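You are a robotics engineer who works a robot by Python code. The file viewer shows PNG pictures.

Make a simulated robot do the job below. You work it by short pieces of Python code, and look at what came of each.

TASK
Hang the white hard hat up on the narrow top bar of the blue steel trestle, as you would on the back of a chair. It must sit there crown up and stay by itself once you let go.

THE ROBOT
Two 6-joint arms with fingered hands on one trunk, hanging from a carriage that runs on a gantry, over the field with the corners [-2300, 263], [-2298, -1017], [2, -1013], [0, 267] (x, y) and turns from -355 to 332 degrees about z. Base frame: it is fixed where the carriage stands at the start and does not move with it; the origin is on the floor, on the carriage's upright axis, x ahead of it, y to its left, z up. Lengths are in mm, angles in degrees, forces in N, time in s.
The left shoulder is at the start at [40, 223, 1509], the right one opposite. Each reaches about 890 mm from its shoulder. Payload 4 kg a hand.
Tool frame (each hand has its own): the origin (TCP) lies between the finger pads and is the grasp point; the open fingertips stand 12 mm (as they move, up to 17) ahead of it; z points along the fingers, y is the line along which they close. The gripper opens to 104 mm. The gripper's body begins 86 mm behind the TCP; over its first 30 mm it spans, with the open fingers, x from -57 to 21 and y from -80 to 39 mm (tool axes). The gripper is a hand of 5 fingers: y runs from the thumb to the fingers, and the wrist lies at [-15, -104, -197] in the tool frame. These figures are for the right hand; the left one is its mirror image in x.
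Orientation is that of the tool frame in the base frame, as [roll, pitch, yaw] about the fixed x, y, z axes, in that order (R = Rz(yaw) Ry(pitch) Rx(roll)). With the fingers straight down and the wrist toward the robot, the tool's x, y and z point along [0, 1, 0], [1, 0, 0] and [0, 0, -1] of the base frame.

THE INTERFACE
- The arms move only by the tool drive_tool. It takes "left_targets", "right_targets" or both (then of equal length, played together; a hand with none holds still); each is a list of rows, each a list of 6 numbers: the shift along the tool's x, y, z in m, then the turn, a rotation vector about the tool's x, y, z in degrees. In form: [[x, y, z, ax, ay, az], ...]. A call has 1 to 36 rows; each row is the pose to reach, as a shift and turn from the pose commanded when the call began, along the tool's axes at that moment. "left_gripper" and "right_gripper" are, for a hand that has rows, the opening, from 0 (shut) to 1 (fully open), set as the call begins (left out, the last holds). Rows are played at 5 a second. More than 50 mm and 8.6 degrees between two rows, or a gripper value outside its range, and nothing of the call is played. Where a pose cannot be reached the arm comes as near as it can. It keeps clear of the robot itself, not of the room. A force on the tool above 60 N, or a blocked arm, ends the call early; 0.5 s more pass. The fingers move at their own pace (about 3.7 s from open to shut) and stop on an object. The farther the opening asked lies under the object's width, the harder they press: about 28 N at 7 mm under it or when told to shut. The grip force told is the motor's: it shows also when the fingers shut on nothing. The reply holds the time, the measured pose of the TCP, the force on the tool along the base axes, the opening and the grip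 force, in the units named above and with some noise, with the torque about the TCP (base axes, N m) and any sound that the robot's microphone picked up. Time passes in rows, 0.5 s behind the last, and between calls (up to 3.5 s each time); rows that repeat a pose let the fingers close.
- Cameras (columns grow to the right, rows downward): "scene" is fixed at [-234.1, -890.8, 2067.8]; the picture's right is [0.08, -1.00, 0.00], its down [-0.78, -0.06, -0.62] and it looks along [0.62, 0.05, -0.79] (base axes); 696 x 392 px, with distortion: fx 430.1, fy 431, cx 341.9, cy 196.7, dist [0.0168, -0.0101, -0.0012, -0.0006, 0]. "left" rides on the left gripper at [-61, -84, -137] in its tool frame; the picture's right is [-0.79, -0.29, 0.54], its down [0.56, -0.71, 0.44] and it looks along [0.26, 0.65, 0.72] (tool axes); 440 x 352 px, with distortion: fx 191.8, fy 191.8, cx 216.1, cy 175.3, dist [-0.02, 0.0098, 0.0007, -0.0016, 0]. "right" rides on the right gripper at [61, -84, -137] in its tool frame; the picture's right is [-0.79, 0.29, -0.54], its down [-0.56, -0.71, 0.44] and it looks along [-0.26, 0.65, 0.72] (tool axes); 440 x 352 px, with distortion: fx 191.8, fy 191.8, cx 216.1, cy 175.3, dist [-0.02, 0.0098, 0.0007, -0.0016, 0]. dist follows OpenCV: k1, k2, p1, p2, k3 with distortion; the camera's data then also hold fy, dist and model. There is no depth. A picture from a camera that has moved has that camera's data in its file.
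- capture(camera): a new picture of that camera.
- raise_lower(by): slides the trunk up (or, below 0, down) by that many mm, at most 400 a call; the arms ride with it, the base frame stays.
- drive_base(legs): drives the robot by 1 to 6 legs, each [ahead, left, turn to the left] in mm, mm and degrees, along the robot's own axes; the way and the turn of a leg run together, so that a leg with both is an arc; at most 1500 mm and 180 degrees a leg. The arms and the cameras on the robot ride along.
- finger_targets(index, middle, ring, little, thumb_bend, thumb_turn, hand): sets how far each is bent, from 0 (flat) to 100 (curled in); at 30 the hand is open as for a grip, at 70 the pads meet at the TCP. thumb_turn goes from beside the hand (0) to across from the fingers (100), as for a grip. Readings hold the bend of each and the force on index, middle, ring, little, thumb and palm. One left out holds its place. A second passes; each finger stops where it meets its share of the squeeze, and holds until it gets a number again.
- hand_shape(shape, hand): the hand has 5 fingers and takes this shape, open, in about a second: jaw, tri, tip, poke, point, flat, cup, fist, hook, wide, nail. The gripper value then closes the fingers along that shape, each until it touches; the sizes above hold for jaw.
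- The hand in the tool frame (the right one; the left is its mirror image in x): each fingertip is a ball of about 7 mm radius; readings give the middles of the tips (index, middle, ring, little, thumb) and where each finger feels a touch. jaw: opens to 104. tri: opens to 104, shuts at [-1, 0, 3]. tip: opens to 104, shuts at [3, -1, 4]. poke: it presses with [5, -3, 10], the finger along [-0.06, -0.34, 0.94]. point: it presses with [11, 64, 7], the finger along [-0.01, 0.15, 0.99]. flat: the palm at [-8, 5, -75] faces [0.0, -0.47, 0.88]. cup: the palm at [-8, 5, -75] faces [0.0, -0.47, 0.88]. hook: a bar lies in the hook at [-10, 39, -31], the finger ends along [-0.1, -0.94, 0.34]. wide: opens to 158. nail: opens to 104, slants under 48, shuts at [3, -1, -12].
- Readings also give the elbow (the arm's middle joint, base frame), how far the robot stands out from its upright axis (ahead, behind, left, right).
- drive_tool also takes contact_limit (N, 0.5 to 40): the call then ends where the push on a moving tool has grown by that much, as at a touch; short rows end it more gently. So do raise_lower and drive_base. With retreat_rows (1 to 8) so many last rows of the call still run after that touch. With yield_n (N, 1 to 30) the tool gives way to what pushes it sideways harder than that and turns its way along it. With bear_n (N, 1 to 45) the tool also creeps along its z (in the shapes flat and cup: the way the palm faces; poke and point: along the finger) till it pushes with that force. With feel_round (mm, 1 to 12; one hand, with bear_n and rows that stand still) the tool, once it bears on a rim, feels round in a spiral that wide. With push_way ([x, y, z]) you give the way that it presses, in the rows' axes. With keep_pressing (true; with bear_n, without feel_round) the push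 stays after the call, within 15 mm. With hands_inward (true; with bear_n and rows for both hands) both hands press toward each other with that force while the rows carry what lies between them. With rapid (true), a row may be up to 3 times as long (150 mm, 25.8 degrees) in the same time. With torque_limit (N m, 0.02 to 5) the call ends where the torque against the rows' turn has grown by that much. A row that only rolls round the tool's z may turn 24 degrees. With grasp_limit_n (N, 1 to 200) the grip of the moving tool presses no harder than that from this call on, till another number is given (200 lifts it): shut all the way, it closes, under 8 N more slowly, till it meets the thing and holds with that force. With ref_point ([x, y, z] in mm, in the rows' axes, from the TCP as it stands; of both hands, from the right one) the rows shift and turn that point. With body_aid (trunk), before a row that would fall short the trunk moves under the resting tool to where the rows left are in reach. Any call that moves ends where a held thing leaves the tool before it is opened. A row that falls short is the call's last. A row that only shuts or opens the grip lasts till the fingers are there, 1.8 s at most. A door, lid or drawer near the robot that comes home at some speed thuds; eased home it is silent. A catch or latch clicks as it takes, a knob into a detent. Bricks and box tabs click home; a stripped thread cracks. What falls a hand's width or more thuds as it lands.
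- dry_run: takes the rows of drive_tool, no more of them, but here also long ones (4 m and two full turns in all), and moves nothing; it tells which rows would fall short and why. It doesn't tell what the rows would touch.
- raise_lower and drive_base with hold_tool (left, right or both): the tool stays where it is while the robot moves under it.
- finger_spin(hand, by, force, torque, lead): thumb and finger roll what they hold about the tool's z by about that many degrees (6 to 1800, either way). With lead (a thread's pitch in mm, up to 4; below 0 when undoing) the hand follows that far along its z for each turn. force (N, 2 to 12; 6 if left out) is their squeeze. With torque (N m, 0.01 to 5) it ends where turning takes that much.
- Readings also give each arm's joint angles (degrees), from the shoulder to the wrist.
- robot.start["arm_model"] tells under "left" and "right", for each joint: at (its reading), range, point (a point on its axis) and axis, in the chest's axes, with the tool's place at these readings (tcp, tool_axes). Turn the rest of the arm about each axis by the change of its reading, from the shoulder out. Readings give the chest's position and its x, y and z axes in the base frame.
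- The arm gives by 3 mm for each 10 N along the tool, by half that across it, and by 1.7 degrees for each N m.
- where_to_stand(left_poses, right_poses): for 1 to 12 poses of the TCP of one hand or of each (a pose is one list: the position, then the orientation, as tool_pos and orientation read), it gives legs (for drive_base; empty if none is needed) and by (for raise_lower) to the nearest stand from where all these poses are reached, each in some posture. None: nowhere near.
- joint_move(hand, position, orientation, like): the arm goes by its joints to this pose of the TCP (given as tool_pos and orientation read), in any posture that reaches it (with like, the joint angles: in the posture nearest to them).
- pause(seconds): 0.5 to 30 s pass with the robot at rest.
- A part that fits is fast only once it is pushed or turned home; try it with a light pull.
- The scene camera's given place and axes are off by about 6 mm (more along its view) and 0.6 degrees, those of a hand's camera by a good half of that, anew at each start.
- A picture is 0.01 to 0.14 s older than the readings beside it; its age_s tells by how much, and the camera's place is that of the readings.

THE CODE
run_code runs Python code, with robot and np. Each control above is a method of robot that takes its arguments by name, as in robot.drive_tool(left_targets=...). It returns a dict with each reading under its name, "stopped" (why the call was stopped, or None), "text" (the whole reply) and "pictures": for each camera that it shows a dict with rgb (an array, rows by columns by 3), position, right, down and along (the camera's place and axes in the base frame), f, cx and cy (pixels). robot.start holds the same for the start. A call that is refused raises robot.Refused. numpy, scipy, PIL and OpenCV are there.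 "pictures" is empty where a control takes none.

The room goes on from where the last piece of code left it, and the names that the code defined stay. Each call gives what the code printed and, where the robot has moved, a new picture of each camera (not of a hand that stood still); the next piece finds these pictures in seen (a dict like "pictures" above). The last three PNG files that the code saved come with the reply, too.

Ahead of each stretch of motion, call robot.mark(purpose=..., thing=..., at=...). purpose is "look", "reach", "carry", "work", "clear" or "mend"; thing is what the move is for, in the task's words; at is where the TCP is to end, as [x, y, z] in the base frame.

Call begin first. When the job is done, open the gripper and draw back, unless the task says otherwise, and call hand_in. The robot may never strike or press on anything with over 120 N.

Request:
begin()

```text
The code runs in /workdir/runs/start0.
clock: 0.0
left_tool_pos: [622.5, -10.7, 982.7]
left_orientation: [-180.0, -0.1, 90.0]
left_force: [0.5, 0.3, -0.1]
left_ft_torque: [-0.02, -0.03, -0.01]
left_finger_gap: 103.4
left_finger_force: 0.0
left_shape: jaw
left_bend: [30.0, 30.0, 30.0, 30.0, 30.0, 98.0]
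left_finger forces: [0.0, 0.0, 0.1, 0.0, 0.0, 0.0]
left_fingertips: [[-11.1, 58.2, 3.6], [9.8, 59.4, 3.9], [31.1, 58.8, 0.7], [55.0, 55.4, -17.6], [0.1, -59.7, 2.2]]
left_joint angles: [29.3, -17.0, 0.0, 55.8, 157.8, 50.0, -167.6]
left_elbow: [229.1, 122.8, 1238.6]
right_tool_pos: [392.2, -407.0, 1012.9]
right_orientation: [179.9, 0.0, 90.0]
right_force: [0.3, 1.2, -0.1]
right_ft_torque: [0.01, 0.01, 0.0]
right_finger_gap: 103.7
right_finger_force: 0.1
right_shape: jaw
right_bend: [30.0, 30.0, 30.0, 30.0, 30.0, 98.0]
right_finger forces: [0.0, 0.0, 0.1, 0.0, 0.0, 0.0]
right_fingertips: [[10.5, 58.3, 3.3], [-10.6, 58.7, 3.6], [-30.8, 59.3, 0.0], [-54.8, 54.7, -18.3], [-0.5, -58.3, 2.1]]
right_joint angles: [-20.0, 33.8, 0.0, 113.1, 22.1, -53.5, 15.7]
right_elbow: [-31.4, -414.7, 1231.3]
trunk travel left (down, up): [-682.0, 118.0]
robot x, y, heading: [1.6, -1.0, -0.4]
stands out: [698.0, 94.0, 292.0, 487.0]
chest position: [-0.8, -0.1, 1509.9]
chest axes: [[1.0, 0.0, 0.0], [0.0, 1.0, 0.0], [0.0, 0.0, 1.0]]
at 0 s; pictures: scene, right, left
```

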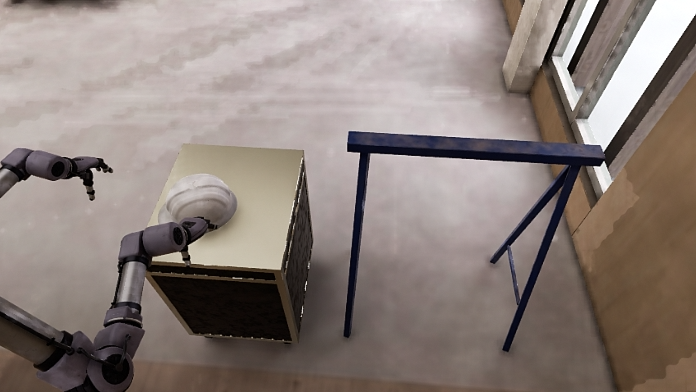

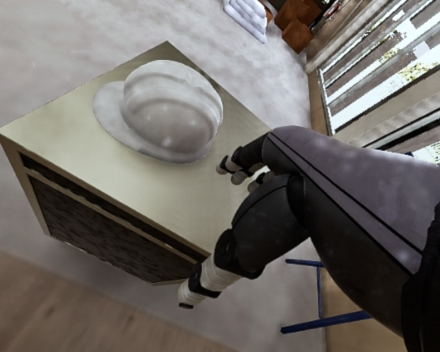

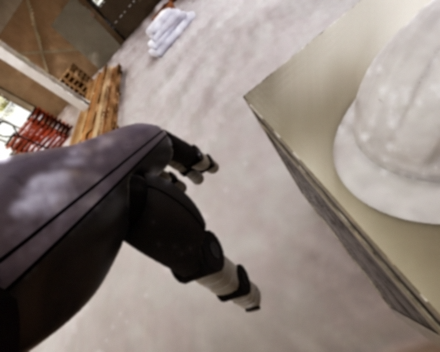

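```python
import cv2, json
from PIL import Image
P0=robot.start['pictures']
for k,p in P0.items():
    print(k,{a:(b if a!='rgb' else b.shape) for a,b in p.items()})
print({k:v for k,v in robot.start.items() if k not in('pictures','text')})
def save(p,name,s=3,crop=None):
    im=p['rgb'] if isinstance(p,dict) else p
    if crop: im=im[crop[1]:crop[3],crop[0]:crop[2]]
    Image.fromarray(im).resize((im.shape[1]*s,im.shape[0]*s),Image.BICUBIC).save(name)
save(P0['scene'],'s.png',2)
save(P0['right'],'r.png',3)
save(P0['left'],'l.png',3)
```

```text
scene {'position': array([-234.1, -890.8, 2067.8]), 'right': array([ 0.0805, -0.9968,  0.    ]), 'down': array([-0.7835, -0.0633, -0.6181]), 'along': array([ 0.6161,  0.0497, -0.7861]), 'f': 430.1, 'cx': 341.9, 'cy': 196.7, 'fy': 431.0, 'dist': array([ 0.0168, -0.0101, -0.0012, -0.0006,  0.    ]), 'model': 'radial', 'age_s': 0.113, 'rgb': (392, 696, 3)}
right {'position': array([ 309.2, -345.5, 1150.1]), 'right': array([ 0.2877, -0.7891,  0.5427]), 'down': array([-0.7055, -0.5579, -0.4372]), 'along': array([ 0.6478, -0.2571, -0.7171]), 'f': 191.8, 'cx': 216.1, 'cy': 175.3, 'fy': 191.8, 'dist': array([-0.02  ,  0.0098,  0.0007, -0.0016,  0.    ]), 'model': 'radial', 'age_s': 0.037, 'rgb': (352, 440, 3)}
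left {'position': array([ 535.8,  -74.3, 1120.4]), 'right': array([-0.2884, -0.789 , -0.5426]), 'down': array([-0.707 ,  0.5576, -0.435 ]), 'along': array([ 0.6458,  0.2581, -0.7186]), 'f': 191.8, 'cx': 216.1, 'cy': 175.3, 'fy': 191.8, 'dist': array([-0.02  ,  0.0098,  0.0007, -0.0016,  0.    ]), 'model': 'radial', 'age_s': 0.04, 'rgb': (352, 440, 3)}
{'stopped': None, 'clock': 0.0, 'left_tool_pos': [622.5, -10.7, 982.7], 'left_orientation': [-180.0, -0.1, 90.0], 'left_force': [0.5, 0.3, -0.1], 'left_ft_torque': [-0.02, -0.03, -0.01], 'left_finger_gap': 103.4, 'left_finger_force': 0.0, 'left_shape': 'jaw', 'left_bend': [30.0, 30.0, 30.0, 30.0, 30.0, 98.0], 'left_finger forces': [0.0, 0.0, 0.1, 0.0, 0.0, 0.0], 'left_fingertips': [[-11.1, 58.2, 3.6], [9.8, 59.4, 3.9], [31.1, 58.8, 0.7], [55.0, 55.4, -17.6], [0.1, -59.7, 2.2]], 'left_joint angles': [29.3, -17.0, 0.0, 55.8, 157.8, 50.0, -167.6], 'left_elbow': [229.1, 122.8, 1238.6], 'right_tool_pos': [392.2, -407.0, 1012.9], 'right_orientation': [179.9, 0.0, 90.0], 'right_force': [0.3, 1.2, -0.1], 'right_ft_torque': [0.01, 0.01, 0.0], 'right_finger_gap': 103.7, 'right_finger_force': 0.1, 'right_shape': 'jaw', 'right_bend': [30.0, 30.0, 30.0, 30.0, 30.0, 98.0], 'right_finger forces': [0.0, 0.0, 0.1, 0.0, 0.0, 0.0], 'right_fingertips': [[10.5, 58.3, 3.3], [-10.6, 58.7, 3.6], [-30.8, 59.3, 0.0], [-54.8, 54.7, -18.3], [-0.5, -58.3, 2.1]], 'right_joint angles': [-20.0, 33.8, 0.0, 113.1, 22.1, -53.5, 15.7], 'right_elbow': [-31.4, -414.7, 1231.3], 'trunk travel left (down, up)': [-682.0, 118.0], 'robot x, y, heading': [1.6, -1.0, -0.4], 'stands out': [698.0, 94.0, 292.0, 487.0], 'chest position': [-0.8, -0.1, 1509.9], 'chest axes': [[1.0, 0.0, 0.0], [0.0, 1.0, 0.0], [0.0, 0.0, 1.0]], 'arm_model': {'left': {'at': [29.35, -16.98, 0.0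, 55.83, 157.82, 50.01, -167.63], 'range': [[-66.0, 170.0], [-23.0, 147.0], [0.0, 0.0], [2.0, 144.0], [-164.0, 164.0], [-115.0, 115.0], [-172.0, 172.0]], 'point': [[40.0, 152.4, 0.0], [40.0, 223.0, 0.0], [88.4, 192.8, -86.0], [227.7, 122.5, -272.0], [321.9, 99.0, -307.5], [518.0, 3.4, -328.7], [551.1, 3.4, -372.6]], 'axis': [[0.0, -1.0, 0.0], [0.8717, 0.0, 0.4901], [0.0, 0.0, 0.0], [-0.1431, -0.9564, 0.2545], [-0.9845, 0.164, 0.0628], [0.171, 0.9768, 0.1287], [-0.6018, 0.0001, 0.7987]], 'slides': [False, False, False, False, False, False, False], 'tcp': [622.4, -11.6, -526.0], 'tool_axes': [[-0.0001, 1.0, -0.0002], [1.0, 0.0001, 0.0], [0.0, -0.0002, -1.0]]}, 'right': {'at': [-20.05, 33.76, 0.0, 113.09, 22.1, -53.52, 15.69], 'range': [[-66.0, 170.0], [-23.0, 147.0], [0.0, 0.0], [2.0, 144.0], [-164.0, 164.0], [-115.0, 115.0], [-172.0, 172.0]], 'point': [[40.0, -152.3, 0.0], [40.0, -223.0, 0.0], [10.6, -280.4, -80.6], [-29.6, -414.2, -279.1], [70.0, -408.2, -305.8], [288.5, -422.6, -297.6], [321.6, -422.6, -341.5]], 'axis': [[0.0, -1.0, 0.0], [-0.9394, 0.0, 0.3428], [0.0, 0.0, 0.0], [0.1905, -0.8314, 0.522], [0.9759, 0.2179, -0.0091], [0.2165, -0.9626, 0.1627], [0.6017, 0.0003, -0.7988]], 'slides': [False, False, False, False, False, False, False], 'tcp': [392.9, -407.6, -494.8], 'tool_axes': [[-0.0004, 1.0, 0.0], [1.0, 0.0004, -0.0002], [-0.0002, 0.0, -1.0]]}}}
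at 0 s; pictures: s.png, r.png, l.png
```

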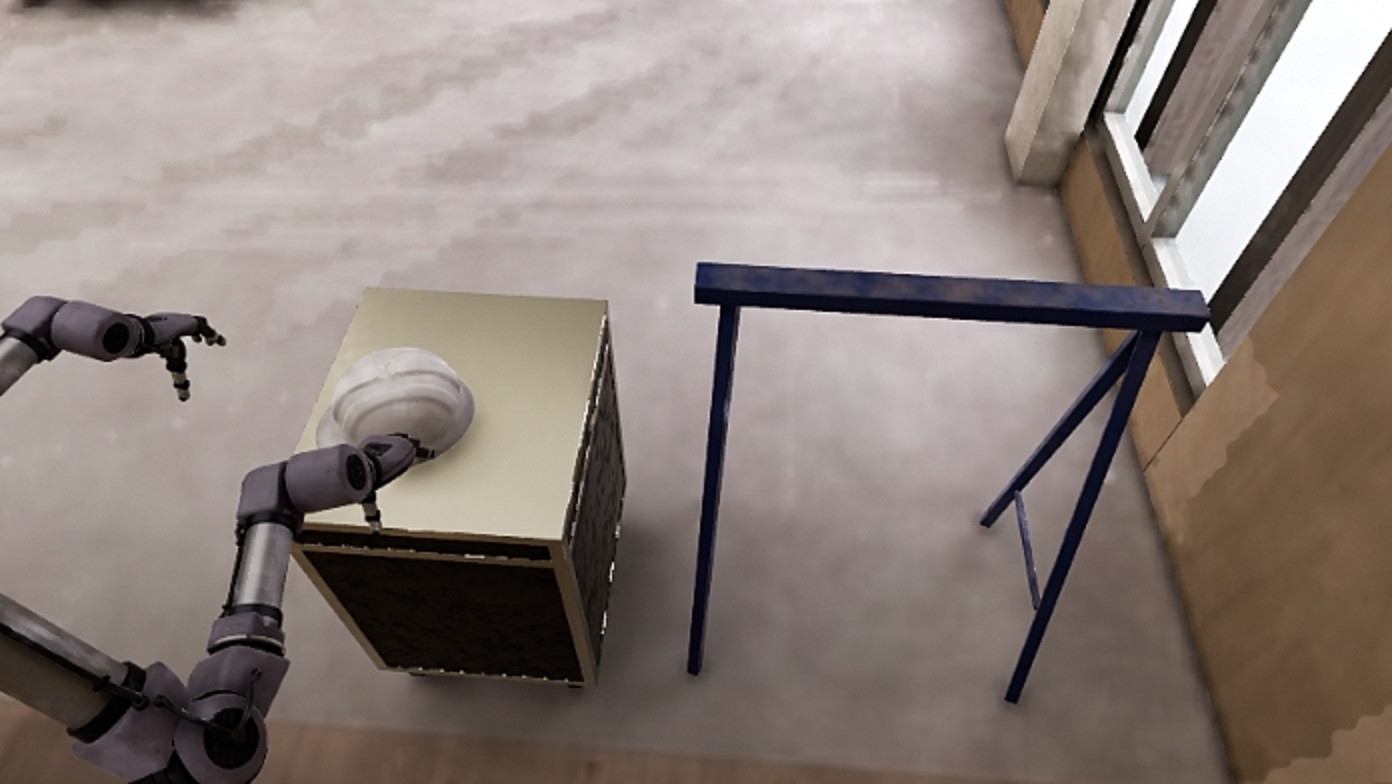

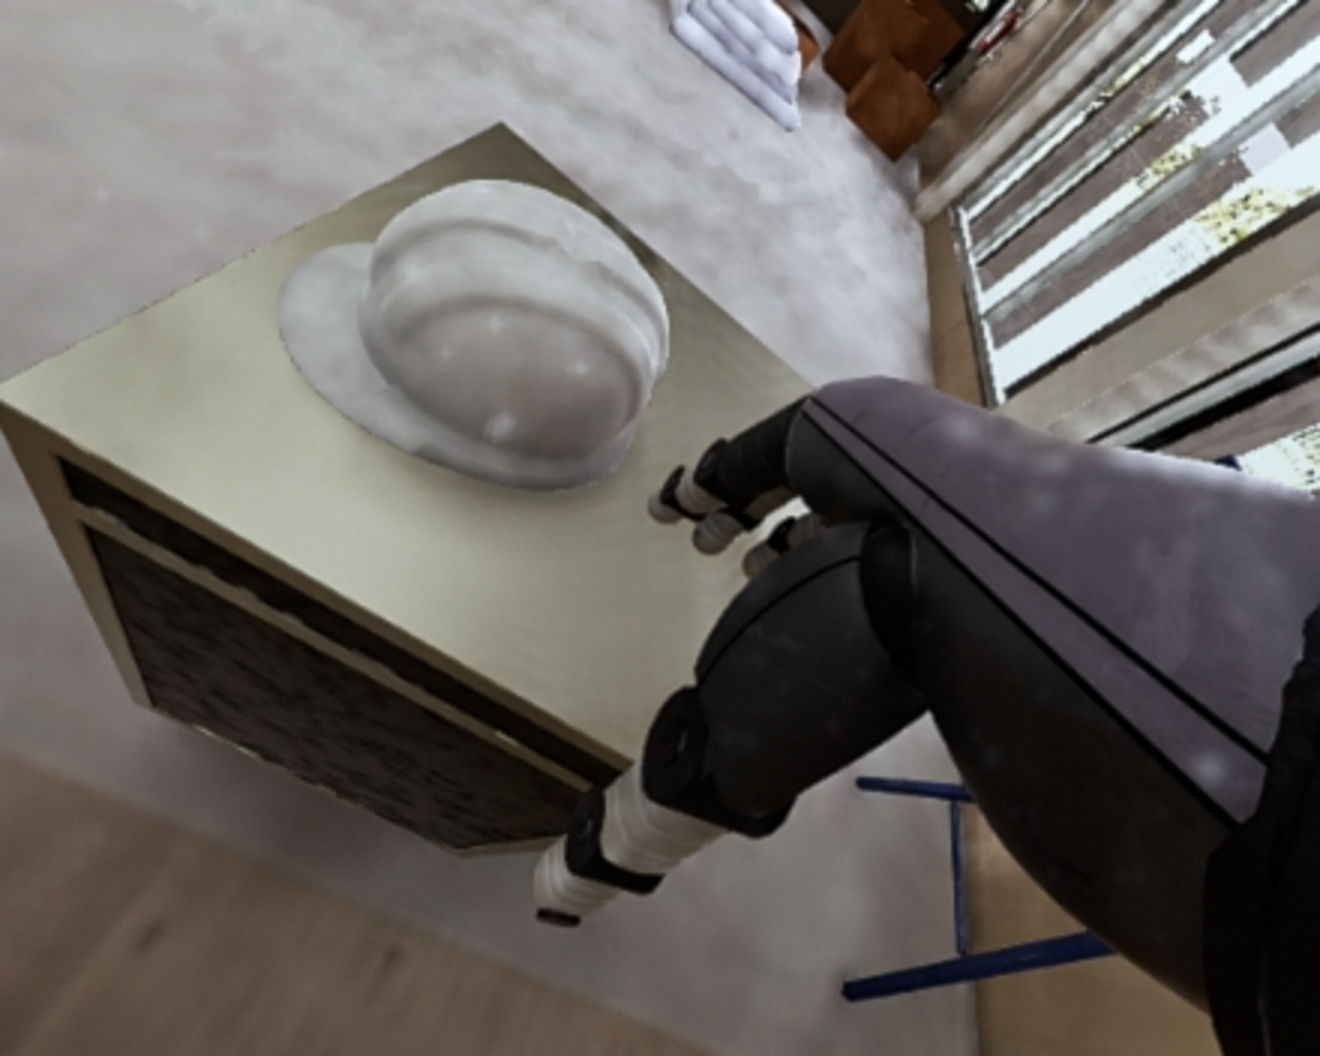

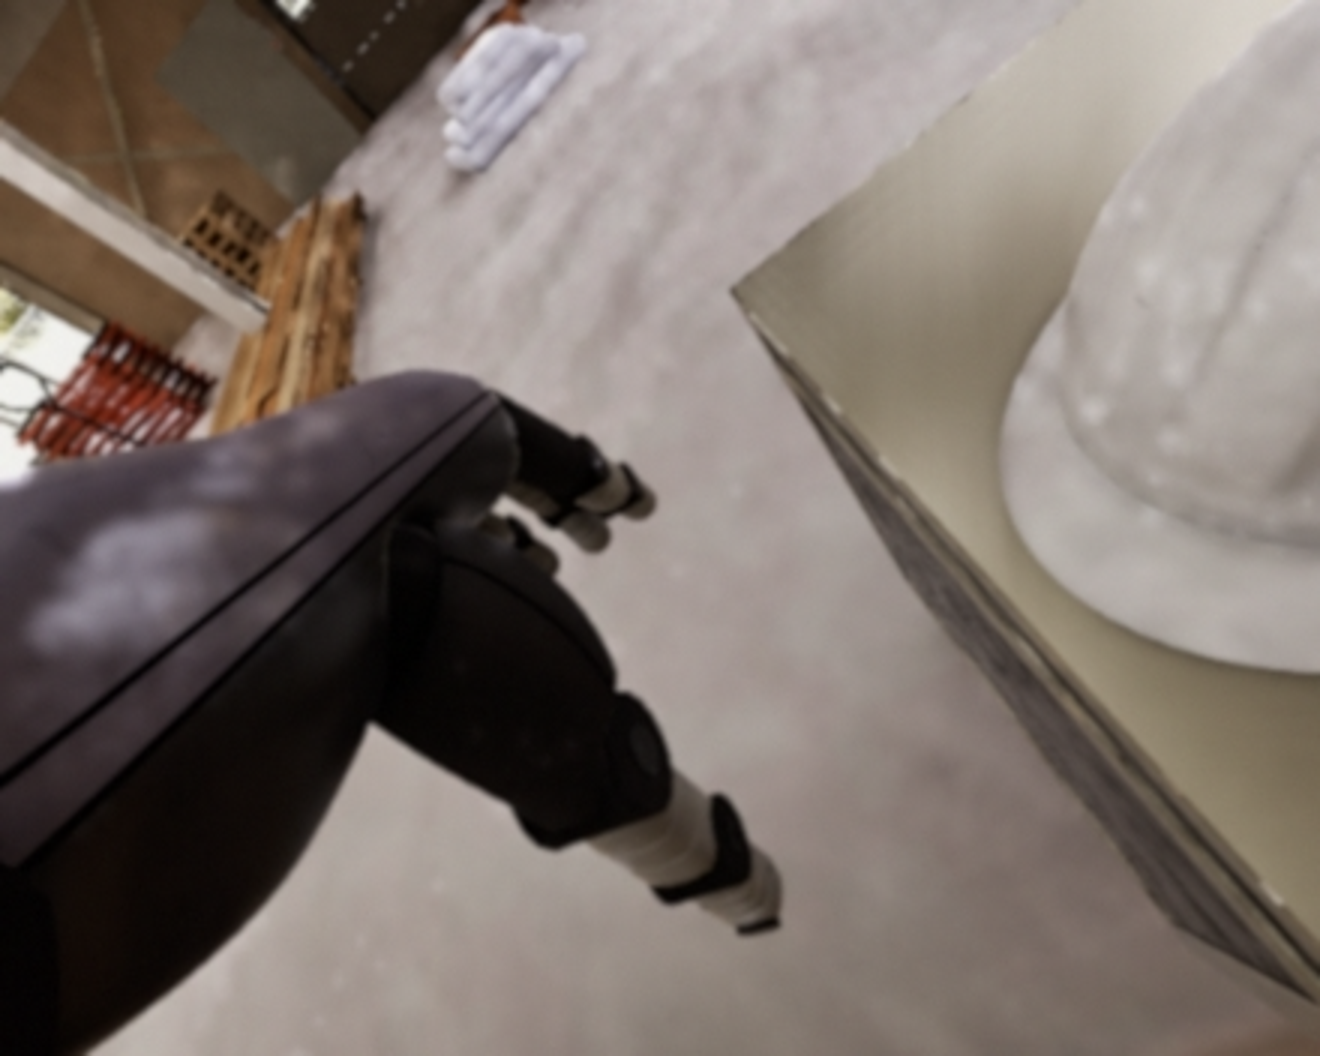

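```python
from scipy.spatial.transform import Rotation as Rot
from scipy.optimize import least_squares
np.set_printoptions(precision=2,suppress=True,linewidth=160)
def K(p): return np.array([[p['f'],0,p['cx']],[0,p.get('fy',p['f']),p['cy']],[0,0,1.]])
def Rc(p): return np.array([p['right'],p['down'],p['along']],float).T
def ray(p,uv,s=1,off=(0,0)):
    uv=(np.array(uv,float)+.5)/s-.5+np.array(off)
    n=cv2.undistortPoints(uv.reshape(-1,1,2),K(p),np.array(p['dist'])).reshape(-1,2)
    d=np.c_[n,np.ones(len(n))]@Rc(p).T
    d/=np.linalg.norm(d,axis=1)[:,None]
    return np.array(p['position'],float),(d[0] if uv.ndim==1 else d)
def proj(p,X):
    X=np.atleast_2d(np.array(X,float)); c=(X-p['position'])@np.linalg.inv(Rc(p)).T
    uv,_=cv2.projectPoints(c.reshape(-1,1,3),np.zeros(3),np.zeros(3),K(p),np.array(p['dist']))
    return uv.reshape(-1,2)
def onz(r,z):
    o,d=r; d=np.atleast_2d(d); return np.squeeze(o+d*((z-o[2])/d[:,2])[:,None])
def tri(*rs):
    A=np.zeros((3,3));b=np.zeros(3)
    for o,d in rs:
        M=np.eye(3)-np.outer(d,d);A+=M;b+=M@o
    x=np.linalg.solve(A,b)
    return x,[round(float(np.linalg.norm(np.cross(x-o,d))),1) for o,d in rs]
S,R_,L_=P0['scene'],P0['right'],P0['left']
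print('far-left',tri(ray(S,(366,287),2),ray(R_,(501,122),3),ray(L_,(732,290),3)))
for z in (780,800,820,840):
    print(z,[onz(ray(S,u,2),z) for u in [(366,287),(607,300),(563,540)]], onz(ray(R_,(-5,390),3),z),onz(ray(R_,(630,760),3),z))
print('feet',[onz(ray(S,u,2),0) for u in [(694,673),(1011,702),(986,526)]])
print('feet R',[onz(ray(R_,u,3),0) for u in [(860,784),(845,991)]])
# average several frames for less grain
def avg(cam,n=6):
    ps=[robot.capture(camera=cam)['pictures'][cam] for i in range(n)]
    p=dict(ps[-1]); p['rgb']=np.mean([q['rgb'].astype(float) for q in ps],0).round().astype(np.uint8)
    for k in ('position','right','down','along'): p[k]=np.mean([q[k] for q in ps],0)
    return p
S=avg('scene');R_=avg('right');L_=avg('left')
save(S,'s.png',8,(140,130,330,290))
save(S,'s2.png',4,(330,110,630,370))
save(R_,'r.png',7,(70,30,250,190))
print(R_['position'],L_['position'])
```

```text
far-left (array([ 999.65, -123.12,  795.7 ]), [7.3, 2.7, 5.8])
780 [array([1005.34, -119.44,  780.  ]), array([1009.47, -629.08,  780.  ]), array([ 448.21, -631.42,  780.  ])] [ 456.12 -111.79  780.  ] [ 451.86 -530.92  780.  ]
800 [array([ 986.09, -131.42,  800.  ]), array([ 990.16, -633.14,  800.  ]), array([ 437.61, -635.45,  800.  ])] [ 448.18 -124.42  800.  ] [ 444.15 -520.9   800.  ]
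820 [array([ 966.84, -143.4 ,  820.  ]), array([ 970.84, -637.21,  820.  ]), array([ 427.02, -639.47,  820.  ])] [ 440.24 -137.05  820.  ] [ 436.44 -510.88  820.  ]
840 [array([ 947.59, -155.38,  840.  ]), array([ 951.53, -641.27,  840.  ]), array([ 416.42, -643.5 ,  840.  ])] [ 432.3  -149.68  840.  ] [ 428.73 -500.86  840.  ]
feet [array([ 528.01, -853.22,    0.  ]), array([  519.78, -1611.14,     0.  ]), array([  996.7 , -1616.67,     0.  ])]
feet R [array([ 1013.7 , -1633.75,     0.  ]), array([  533.54, -1621.88,     0.  ])]
[ 309.2 -345.5 1150.1] [ 535.8  -74.3 1120.4]
at 0 s; pictures: s.png, s2.png, r.png
```

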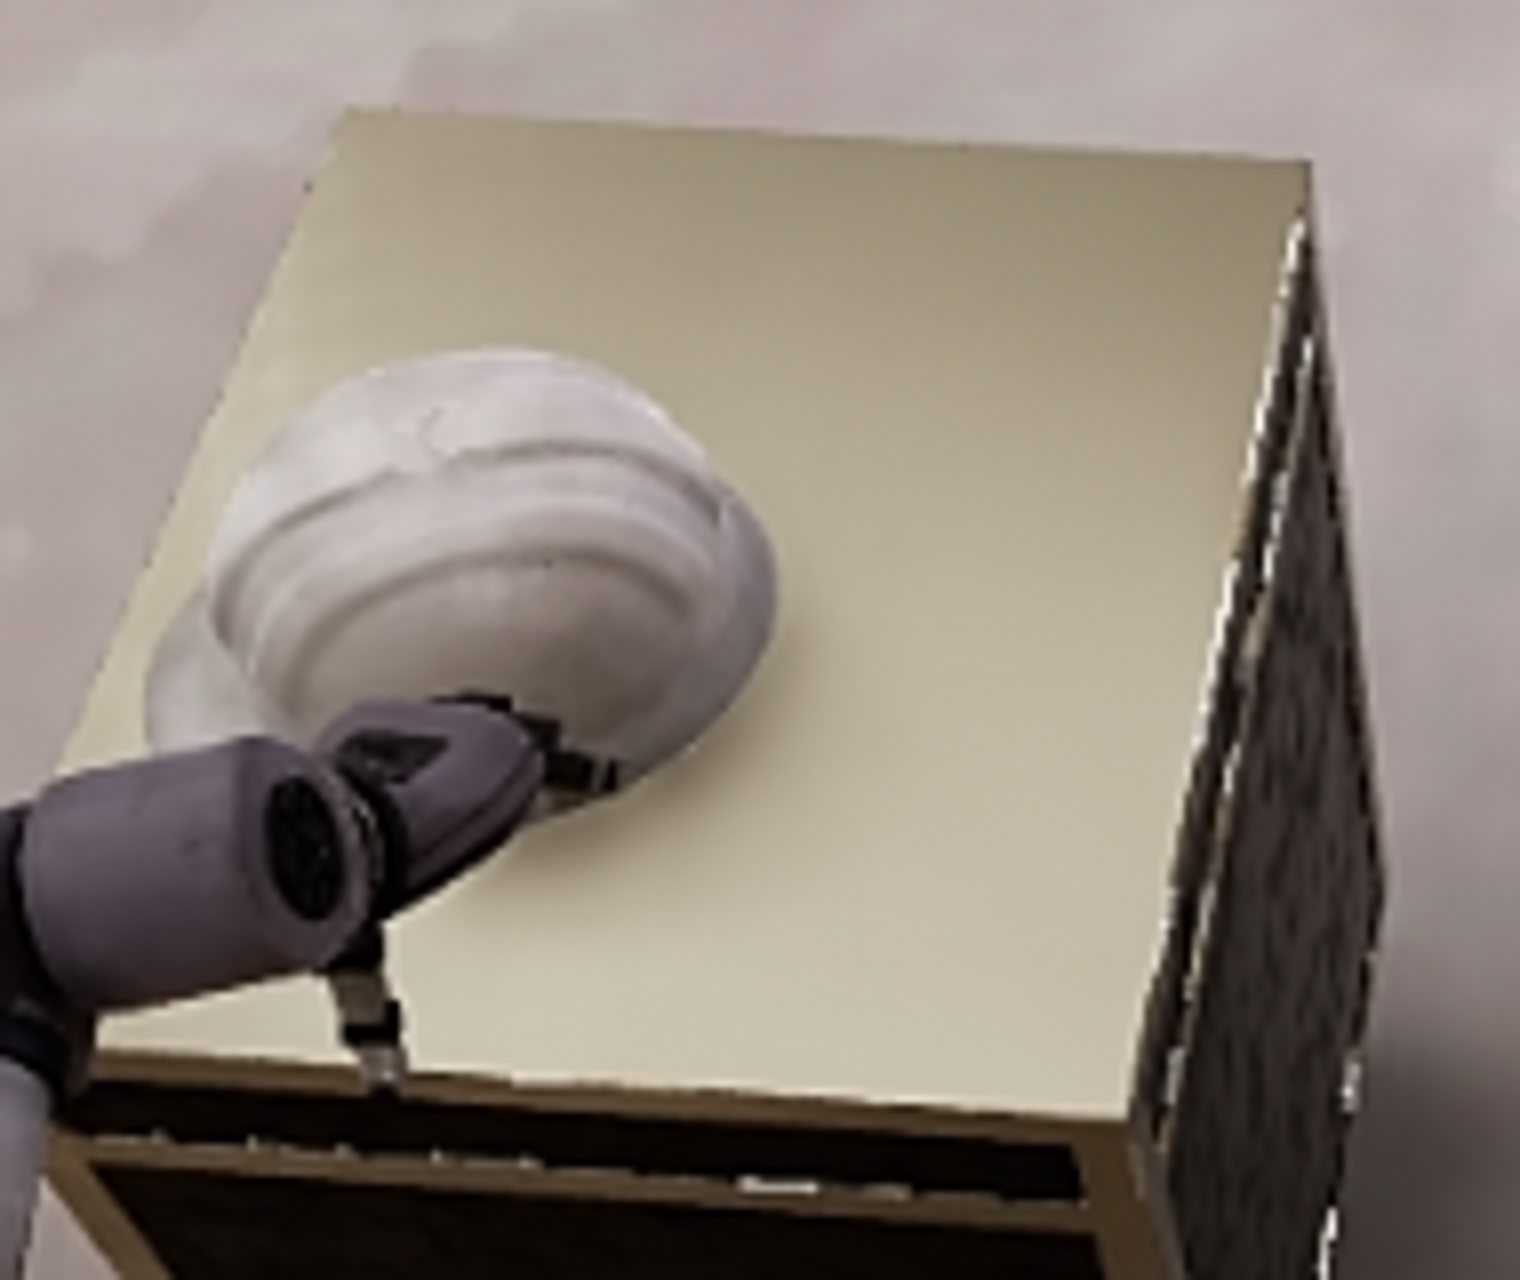

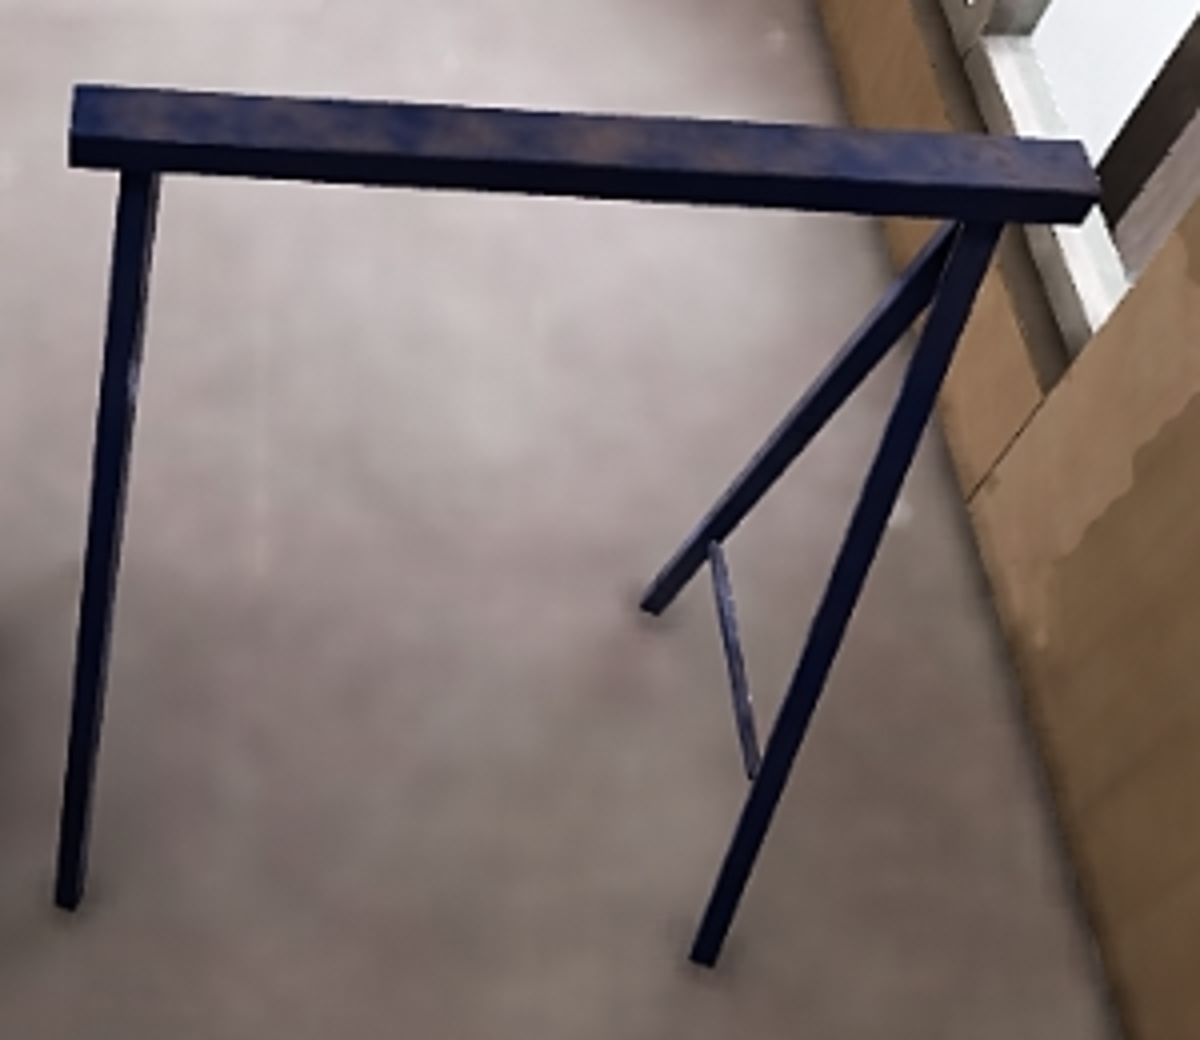

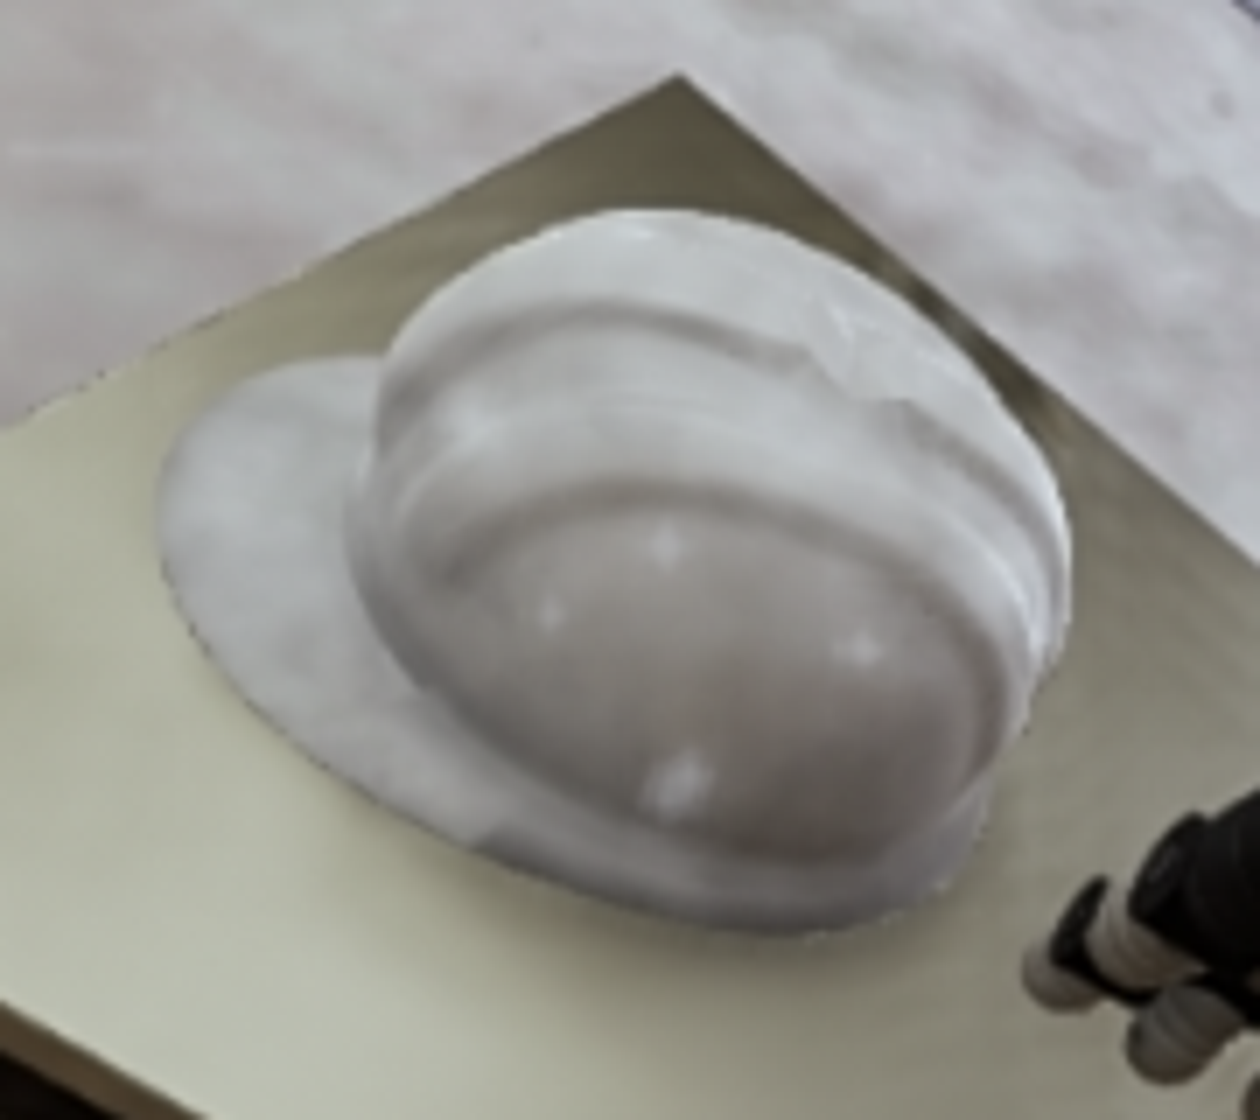

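```python
off=(330,110)
pts={'far-left top':(76,85),'near-left top':(71,131),'near-left bot':(69,166),'far-right top':(1082,141),'near-right top':(1100,190),'near-right bot':(1080,224)}
for z in (850,880,900,920,950,980,1000):
    print(z,[(onz(ray(S,u,4,off),z)[:2]) for k,u in pts.items()])
print('feet',[onz(ray(S,u,4,off),0) for u in [(66,910),(701,966),(650,613)]])
def ortho(p,z,x0=500,x1=900,y0=-500,y1=-80,res=0.8):
    xs=np.arange(x1,x0,-res);ys=np.arange(y1,y0,-res)
    Y,X=np.meshgrid(ys,xs)
    uv=proj(p,np.c_[X.ravel(),Y.ravel(),np.full(X.size,z)]).astype(np.float32).reshape(X.shape+(2,))
    im=cv2.remap(p['rgb'],uv[...,0],uv[...,1],cv2.INTER_CUBIC)
    for x in range(int(np.ceil(x0/50))*50,int(x1),50):
        r=int((x1-x)/res); cv2.line(im,(0,r),(im.shape[1],r),(255,0,0),1); cv2.putText(im,str(x),(0,r-2),0,0.4,(255,255,0))
    for y in range(int(np.ceil(y0/50))*50,int(y1),50):
        c=int((y1-y)/res); cv2.line(im,(c,0),(c,im.shape[0]),(255,0,0),1); cv2.putText(im,str(y),(c,12),0,0.4,(255,255,0))
    return im
Image.fromarray(np.vstack([np.hstack([ortho(p,z) for p in (S,R_,L_)]) for z in (800,830)])).save('o.png')
save(L_,'l.png',5,(230,0,440,352))
```

```text
850 [array([1063.13, -813.75]), array([ 996.71, -813.46]), array([ 948.32, -815.01]), array([ 1061.15, -1811.87]), array([  994.5 , -1810.13]), array([  947.72, -1778.39])]
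880 [array([1031.18, -815.65]), array([ 966.38, -815.36]), array([ 919.19, -816.88]), array([ 1029.24, -1789.18]), array([  964.24, -1787.49]), array([  918.61, -1756.53])]
900 [array([1009.87, -816.91]), array([ 946.17, -816.63]), array([ 899.77, -818.12]), array([ 1007.97, -1774.05]), array([  944.06, -1772.39]), array([  899.2 , -1741.95])]
920 [array([ 988.57, -818.18]), array([ 925.96, -817.9 ]), array([ 880.35, -819.37]), array([  986.7 , -1758.93]), array([  923.88, -1757.29]), array([  879.79, -1727.37])]
950 [array([ 956.61, -820.08]), array([ 895.64, -819.81]), array([ 851.22, -821.23]), array([  954.79, -1736.24]), array([  893.62, -1734.64]), array([  850.68, -1705.51])]
980 [array([ 924.65, -821.97]), array([ 865.32, -821.71]), array([ 822.09, -823.1 ]), array([  922.88, -1713.55]), array([  863.35, -1712.  ]), array([  821.56, -1683.64])]
1000 [array([ 903.35, -823.24]), array([ 845.1 , -822.98]), array([ 802.67, -824.34]), array([  901.61, -1698.42]), array([  843.17, -1696.9 ]), array([  802.15, -1669.07])]
feet [array([ 523.47, -850.51,    0.  ]), array([  517.83, -1609.09,     0.  ]), array([  995.64, -1613.18,     0.  ])]
at 0 s; pictures: o.png, l.png
```

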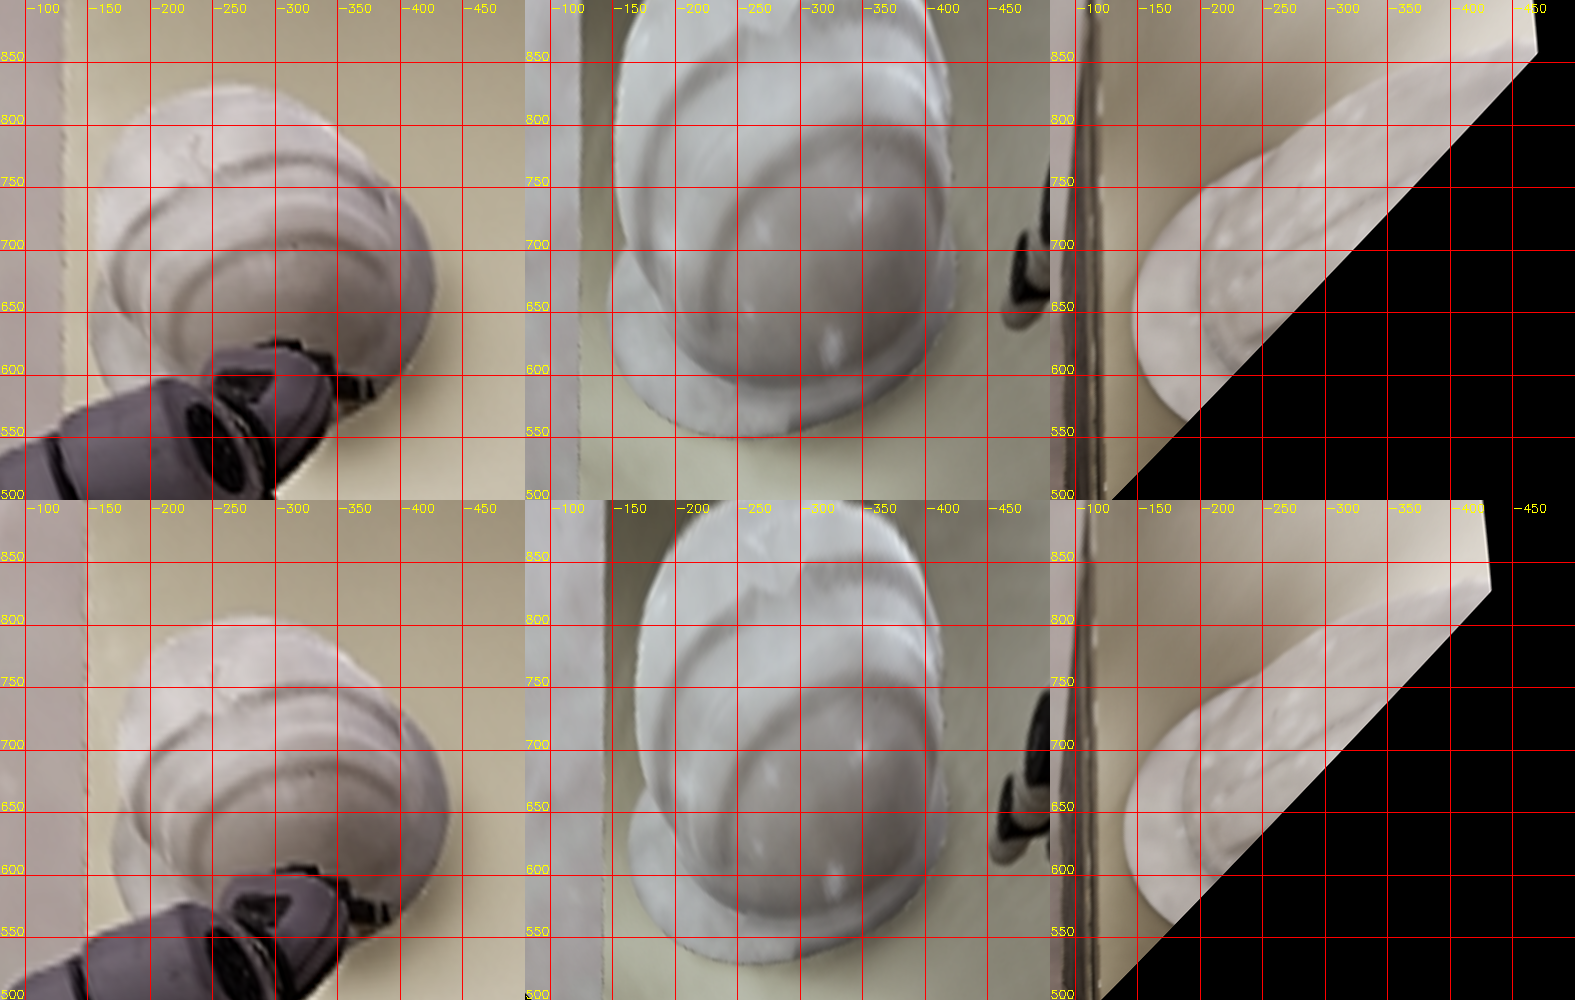

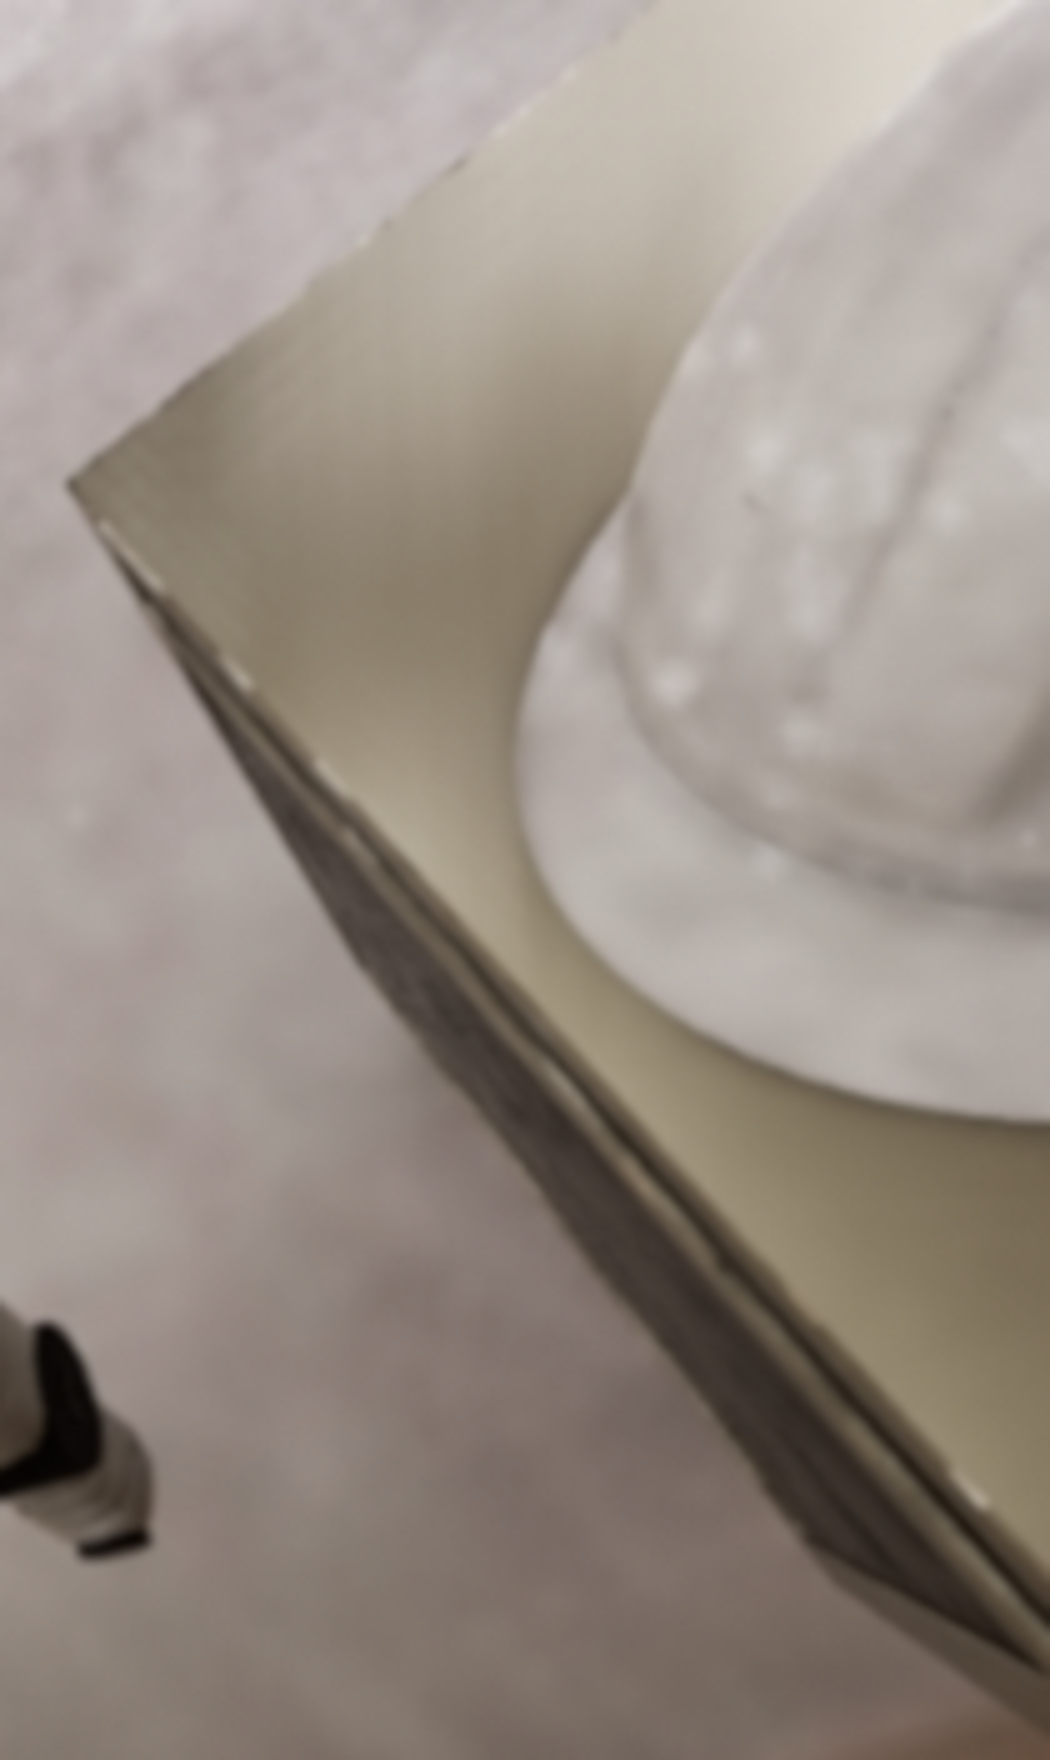

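```python
oS=(140,130);oR=(70,30);oL=(230,0)
print('notch',tri(ray(S,(420,467),8,oS),ray(R_,(850,385),7,oR)))
print('corner',tri(ray(S,(342,107),8,oS),ray(R_,(680,70),7,oR),ray(L_,(66,484),5,oL)))
domeS=[(212,600),(215,555),(240,490),(285,430),(350,378),(420,352),(500,345),(570,358),(630,390),(690,445),(720,485)]
domeR=[(375,420),(385,360),(430,298),(500,248),(580,215),(650,207),(740,218),(830,252),(910,300),(980,370),(1040,450),(1068,520),(1070,600),(1040,680),(1005,760)]
domeL=[(625,510),(650,425),(700,335),(770,230),(850,145),(930,70),(1010,10)]
baseR=[(350,520),(375,610),(430,695),(520,770),(620,825),(720,855),(820,865),(900,850),(960,810)]
baseL=[(620,600),(630,700),(680,780),(770,845),(880,892),(1000,912)]
rimR=[(380,357),(300,362),(220,395),(170,450),(155,510),(175,600),(235,690),(330,770),(460,845),(600,902),(720,932),(820,936),(910,910),(970,860),(992,800)]
rimL=[(615,515),(560,590),(522,690),(517,790),(550,900),(630,995),(740,1060),(880,1105),(1040,1122)]
rimS=[(200,595),(160,640),(143,695),(150,740),(720,480),(760,530),(779,590),(765,660),(715,730),(650,778),(560,818)]
for z in (795,810,825):
    print(z);print(onz(ray(S,rimS,8,oS),z)[:,:2].T);print(onz(ray(R_,rimR,7,oR),z)[:,:2].T);print(onz(ray(L_,rimL,5,oL),z)[:,:2].T)
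RS=[ray(S,domeS,8,oS),ray(R_,domeR,7,oR),ray(L_,domeL,5,oL)]
def res(q):
    c=np.array([q[0],q[1],q[2]]);a=np.array(q[3:6]);Rm=Rot.from_euler('z',q[6],degrees=True).as_matrix()
    out=[]
    for o,d in RS:
        oo=(o-c)@Rm/a;dd=d@Rm/a;dd/=np.linalg.norm(dd,axis=1)[:,None]
        out+=list((np.linalg.norm(np.cross(oo,dd),axis=1)-1)*100)
    for r in (ray(R_,baseR,7,oR),ray(L_,baseL,5,oL)):
        X=(onz(r,q[7])-c)@Rm/a
        out+=list((np.linalg.norm(X,axis=1)-1)*100)
    return out
f=least_squares(res,[660,-300,820,85,105,110,15,820]);print(f.x,np.array(f.fun))
# bar: from the legs
for z in (1050,1080,1100,1120):
    print(z,[(onz(ray(S,u,4,off),z)[:2]) for k,u in pts.items()])
save(R_,'r.png',7,(260,120,440,352))
```

```text
notch (array([ 649.65, -307.57,  938.67]), [3.1, 3.1])
corner (array([1000.38, -121.55,  797.03]), [7.5, 3.3, 5.9])
795
[[ 676.26  649.54  618.78  594.92  763.24  734.99  700.84  660.79  620.67  592.77  568.69]
 [-158.52 -148.96 -151.85 -163.45 -381.18 -407.17 -424.22 -427.1  -413.79 -391.31 -357.22]]
[[ 709.89  683.88  649.87  618.84  596.25  572.98  558.29  553.23  556.36  567.45  584.12  606.91  641.32  681.13  716.76]
 [-158.23 -145.98 -142.06 -148.32 -160.4  -183.82 -212.8  -245.85 -286.   -327.79 -363.33 -392.03 -415.42 -427.02 -424.06]]
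[[ 780.58  766.42  739.66  707.64  668.98  632.25  603.87  580.55  564.03]
 [-255.53 -223.67 -189.34 -164.15 -147.29 -144.94 -153.75 -169.57 -190.47]]
810
[[ 665.53  639.13  608.73  585.15  751.48  723.57  689.82  650.25  610.6   583.02  559.23]
 [-167.15 -157.7  -160.56 -172.02 -387.19 -412.87 -429.72 -432.57 -419.42 -397.2  -363.51]]
[[ 692.96  668.05  635.48  605.76  584.12  561.83  547.77  542.92  545.92  556.54  572.51  594.34  627.29  665.42  699.55]
 [-166.14 -154.41 -150.65 -156.65 -168.22 -190.65 -218.4  -250.06 -288.52 -328.54 -362.58 -390.06 -412.47 -423.57 -420.74]]
[[ 769.3   755.79  730.26  699.72  662.84  627.8   600.73  578.49  562.72]
 [-247.17 -216.78 -184.03 -160.01 -143.93 -141.68 -150.09 -165.18 -185.12]]
825
[[ 654.8   628.72  598.68  575.38  739.73  712.15  678.8   639.7   600.52  573.28  549.77]
 [-175.78 -166.45 -169.26 -180.59 -393.19 -418.57 -435.22 -438.03 -425.04 -403.08 -369.8 ]]
[[ 676.04  652.23  621.09  592.68  572.    550.69  537.25  532.62  535.48  545.63  560.9   581.76  613.26  649.71  682.33]
 [-174.05 -162.84 -159.25 -164.98 -176.04 -197.48 -224.01 -254.27 -291.03 -329.29 -361.82 -388.09 -409.51 -420.13 -417.42]]
[[ 758.02  745.16  720.87  691.8   656.7   623.36  597.6   576.43  561.42]
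 [-238.82 -209.9  -178.73 -155.86 -140.56 -138.42 -146.42 -160.79 -179.76]]
[ 673.02 -300.41  826.52   96.09  113.63  123.54   22.26  818.8 ] [-0.9  -2.17 -4.88 -6.29 -5.16 -4.45 -3.3  -2.39 -3.06 -2.58 -0.5  -1.73  2.57  3.57  3.15  3.04  2.08  0.46 -1.18 -1.28 -1.08  2.48  4.85  4.3  -0.25  0.24
  1.    2.05  1.44  2.66  2.44  2.93  2.59 -1.72 -1.59  0.54  0.59  0.62 -0.74 -1.29 -1.6  -0.93  0.   -0.55 -0.27 -0.04  1.63  1.68]
1050 [array([ 850.09, -826.4 ]), array([ 794.57, -826.16]), array([ 754.13, -827.46]), array([  848.43, -1660.6 ]), array([  792.73, -1659.15]), array([  753.63, -1632.62])]
1080 [array([ 818.13, -828.3 ]), array([ 764.25, -828.06]), array([ 725.  , -829.32]), array([  816.52, -1637.91]), array([  762.46, -1636.5 ]), array([  724.52, -1610.76])]
1100 [array([ 796.83, -829.57]), array([ 744.04, -829.33]), array([ 705.58, -830.57]), array([  795.25, -1622.79]), array([  742.29, -1621.41]), array([  705.11, -1596.18])]
1120 [array([ 775.52, -830.83]), array([ 723.82, -830.6 ]), array([ 686.16, -831.81]), array([  773.98, -1607.66]), array([  722.11, -1606.31]), array([  685.7, -1581.6])]
at 0 s; pictures: r.png
```

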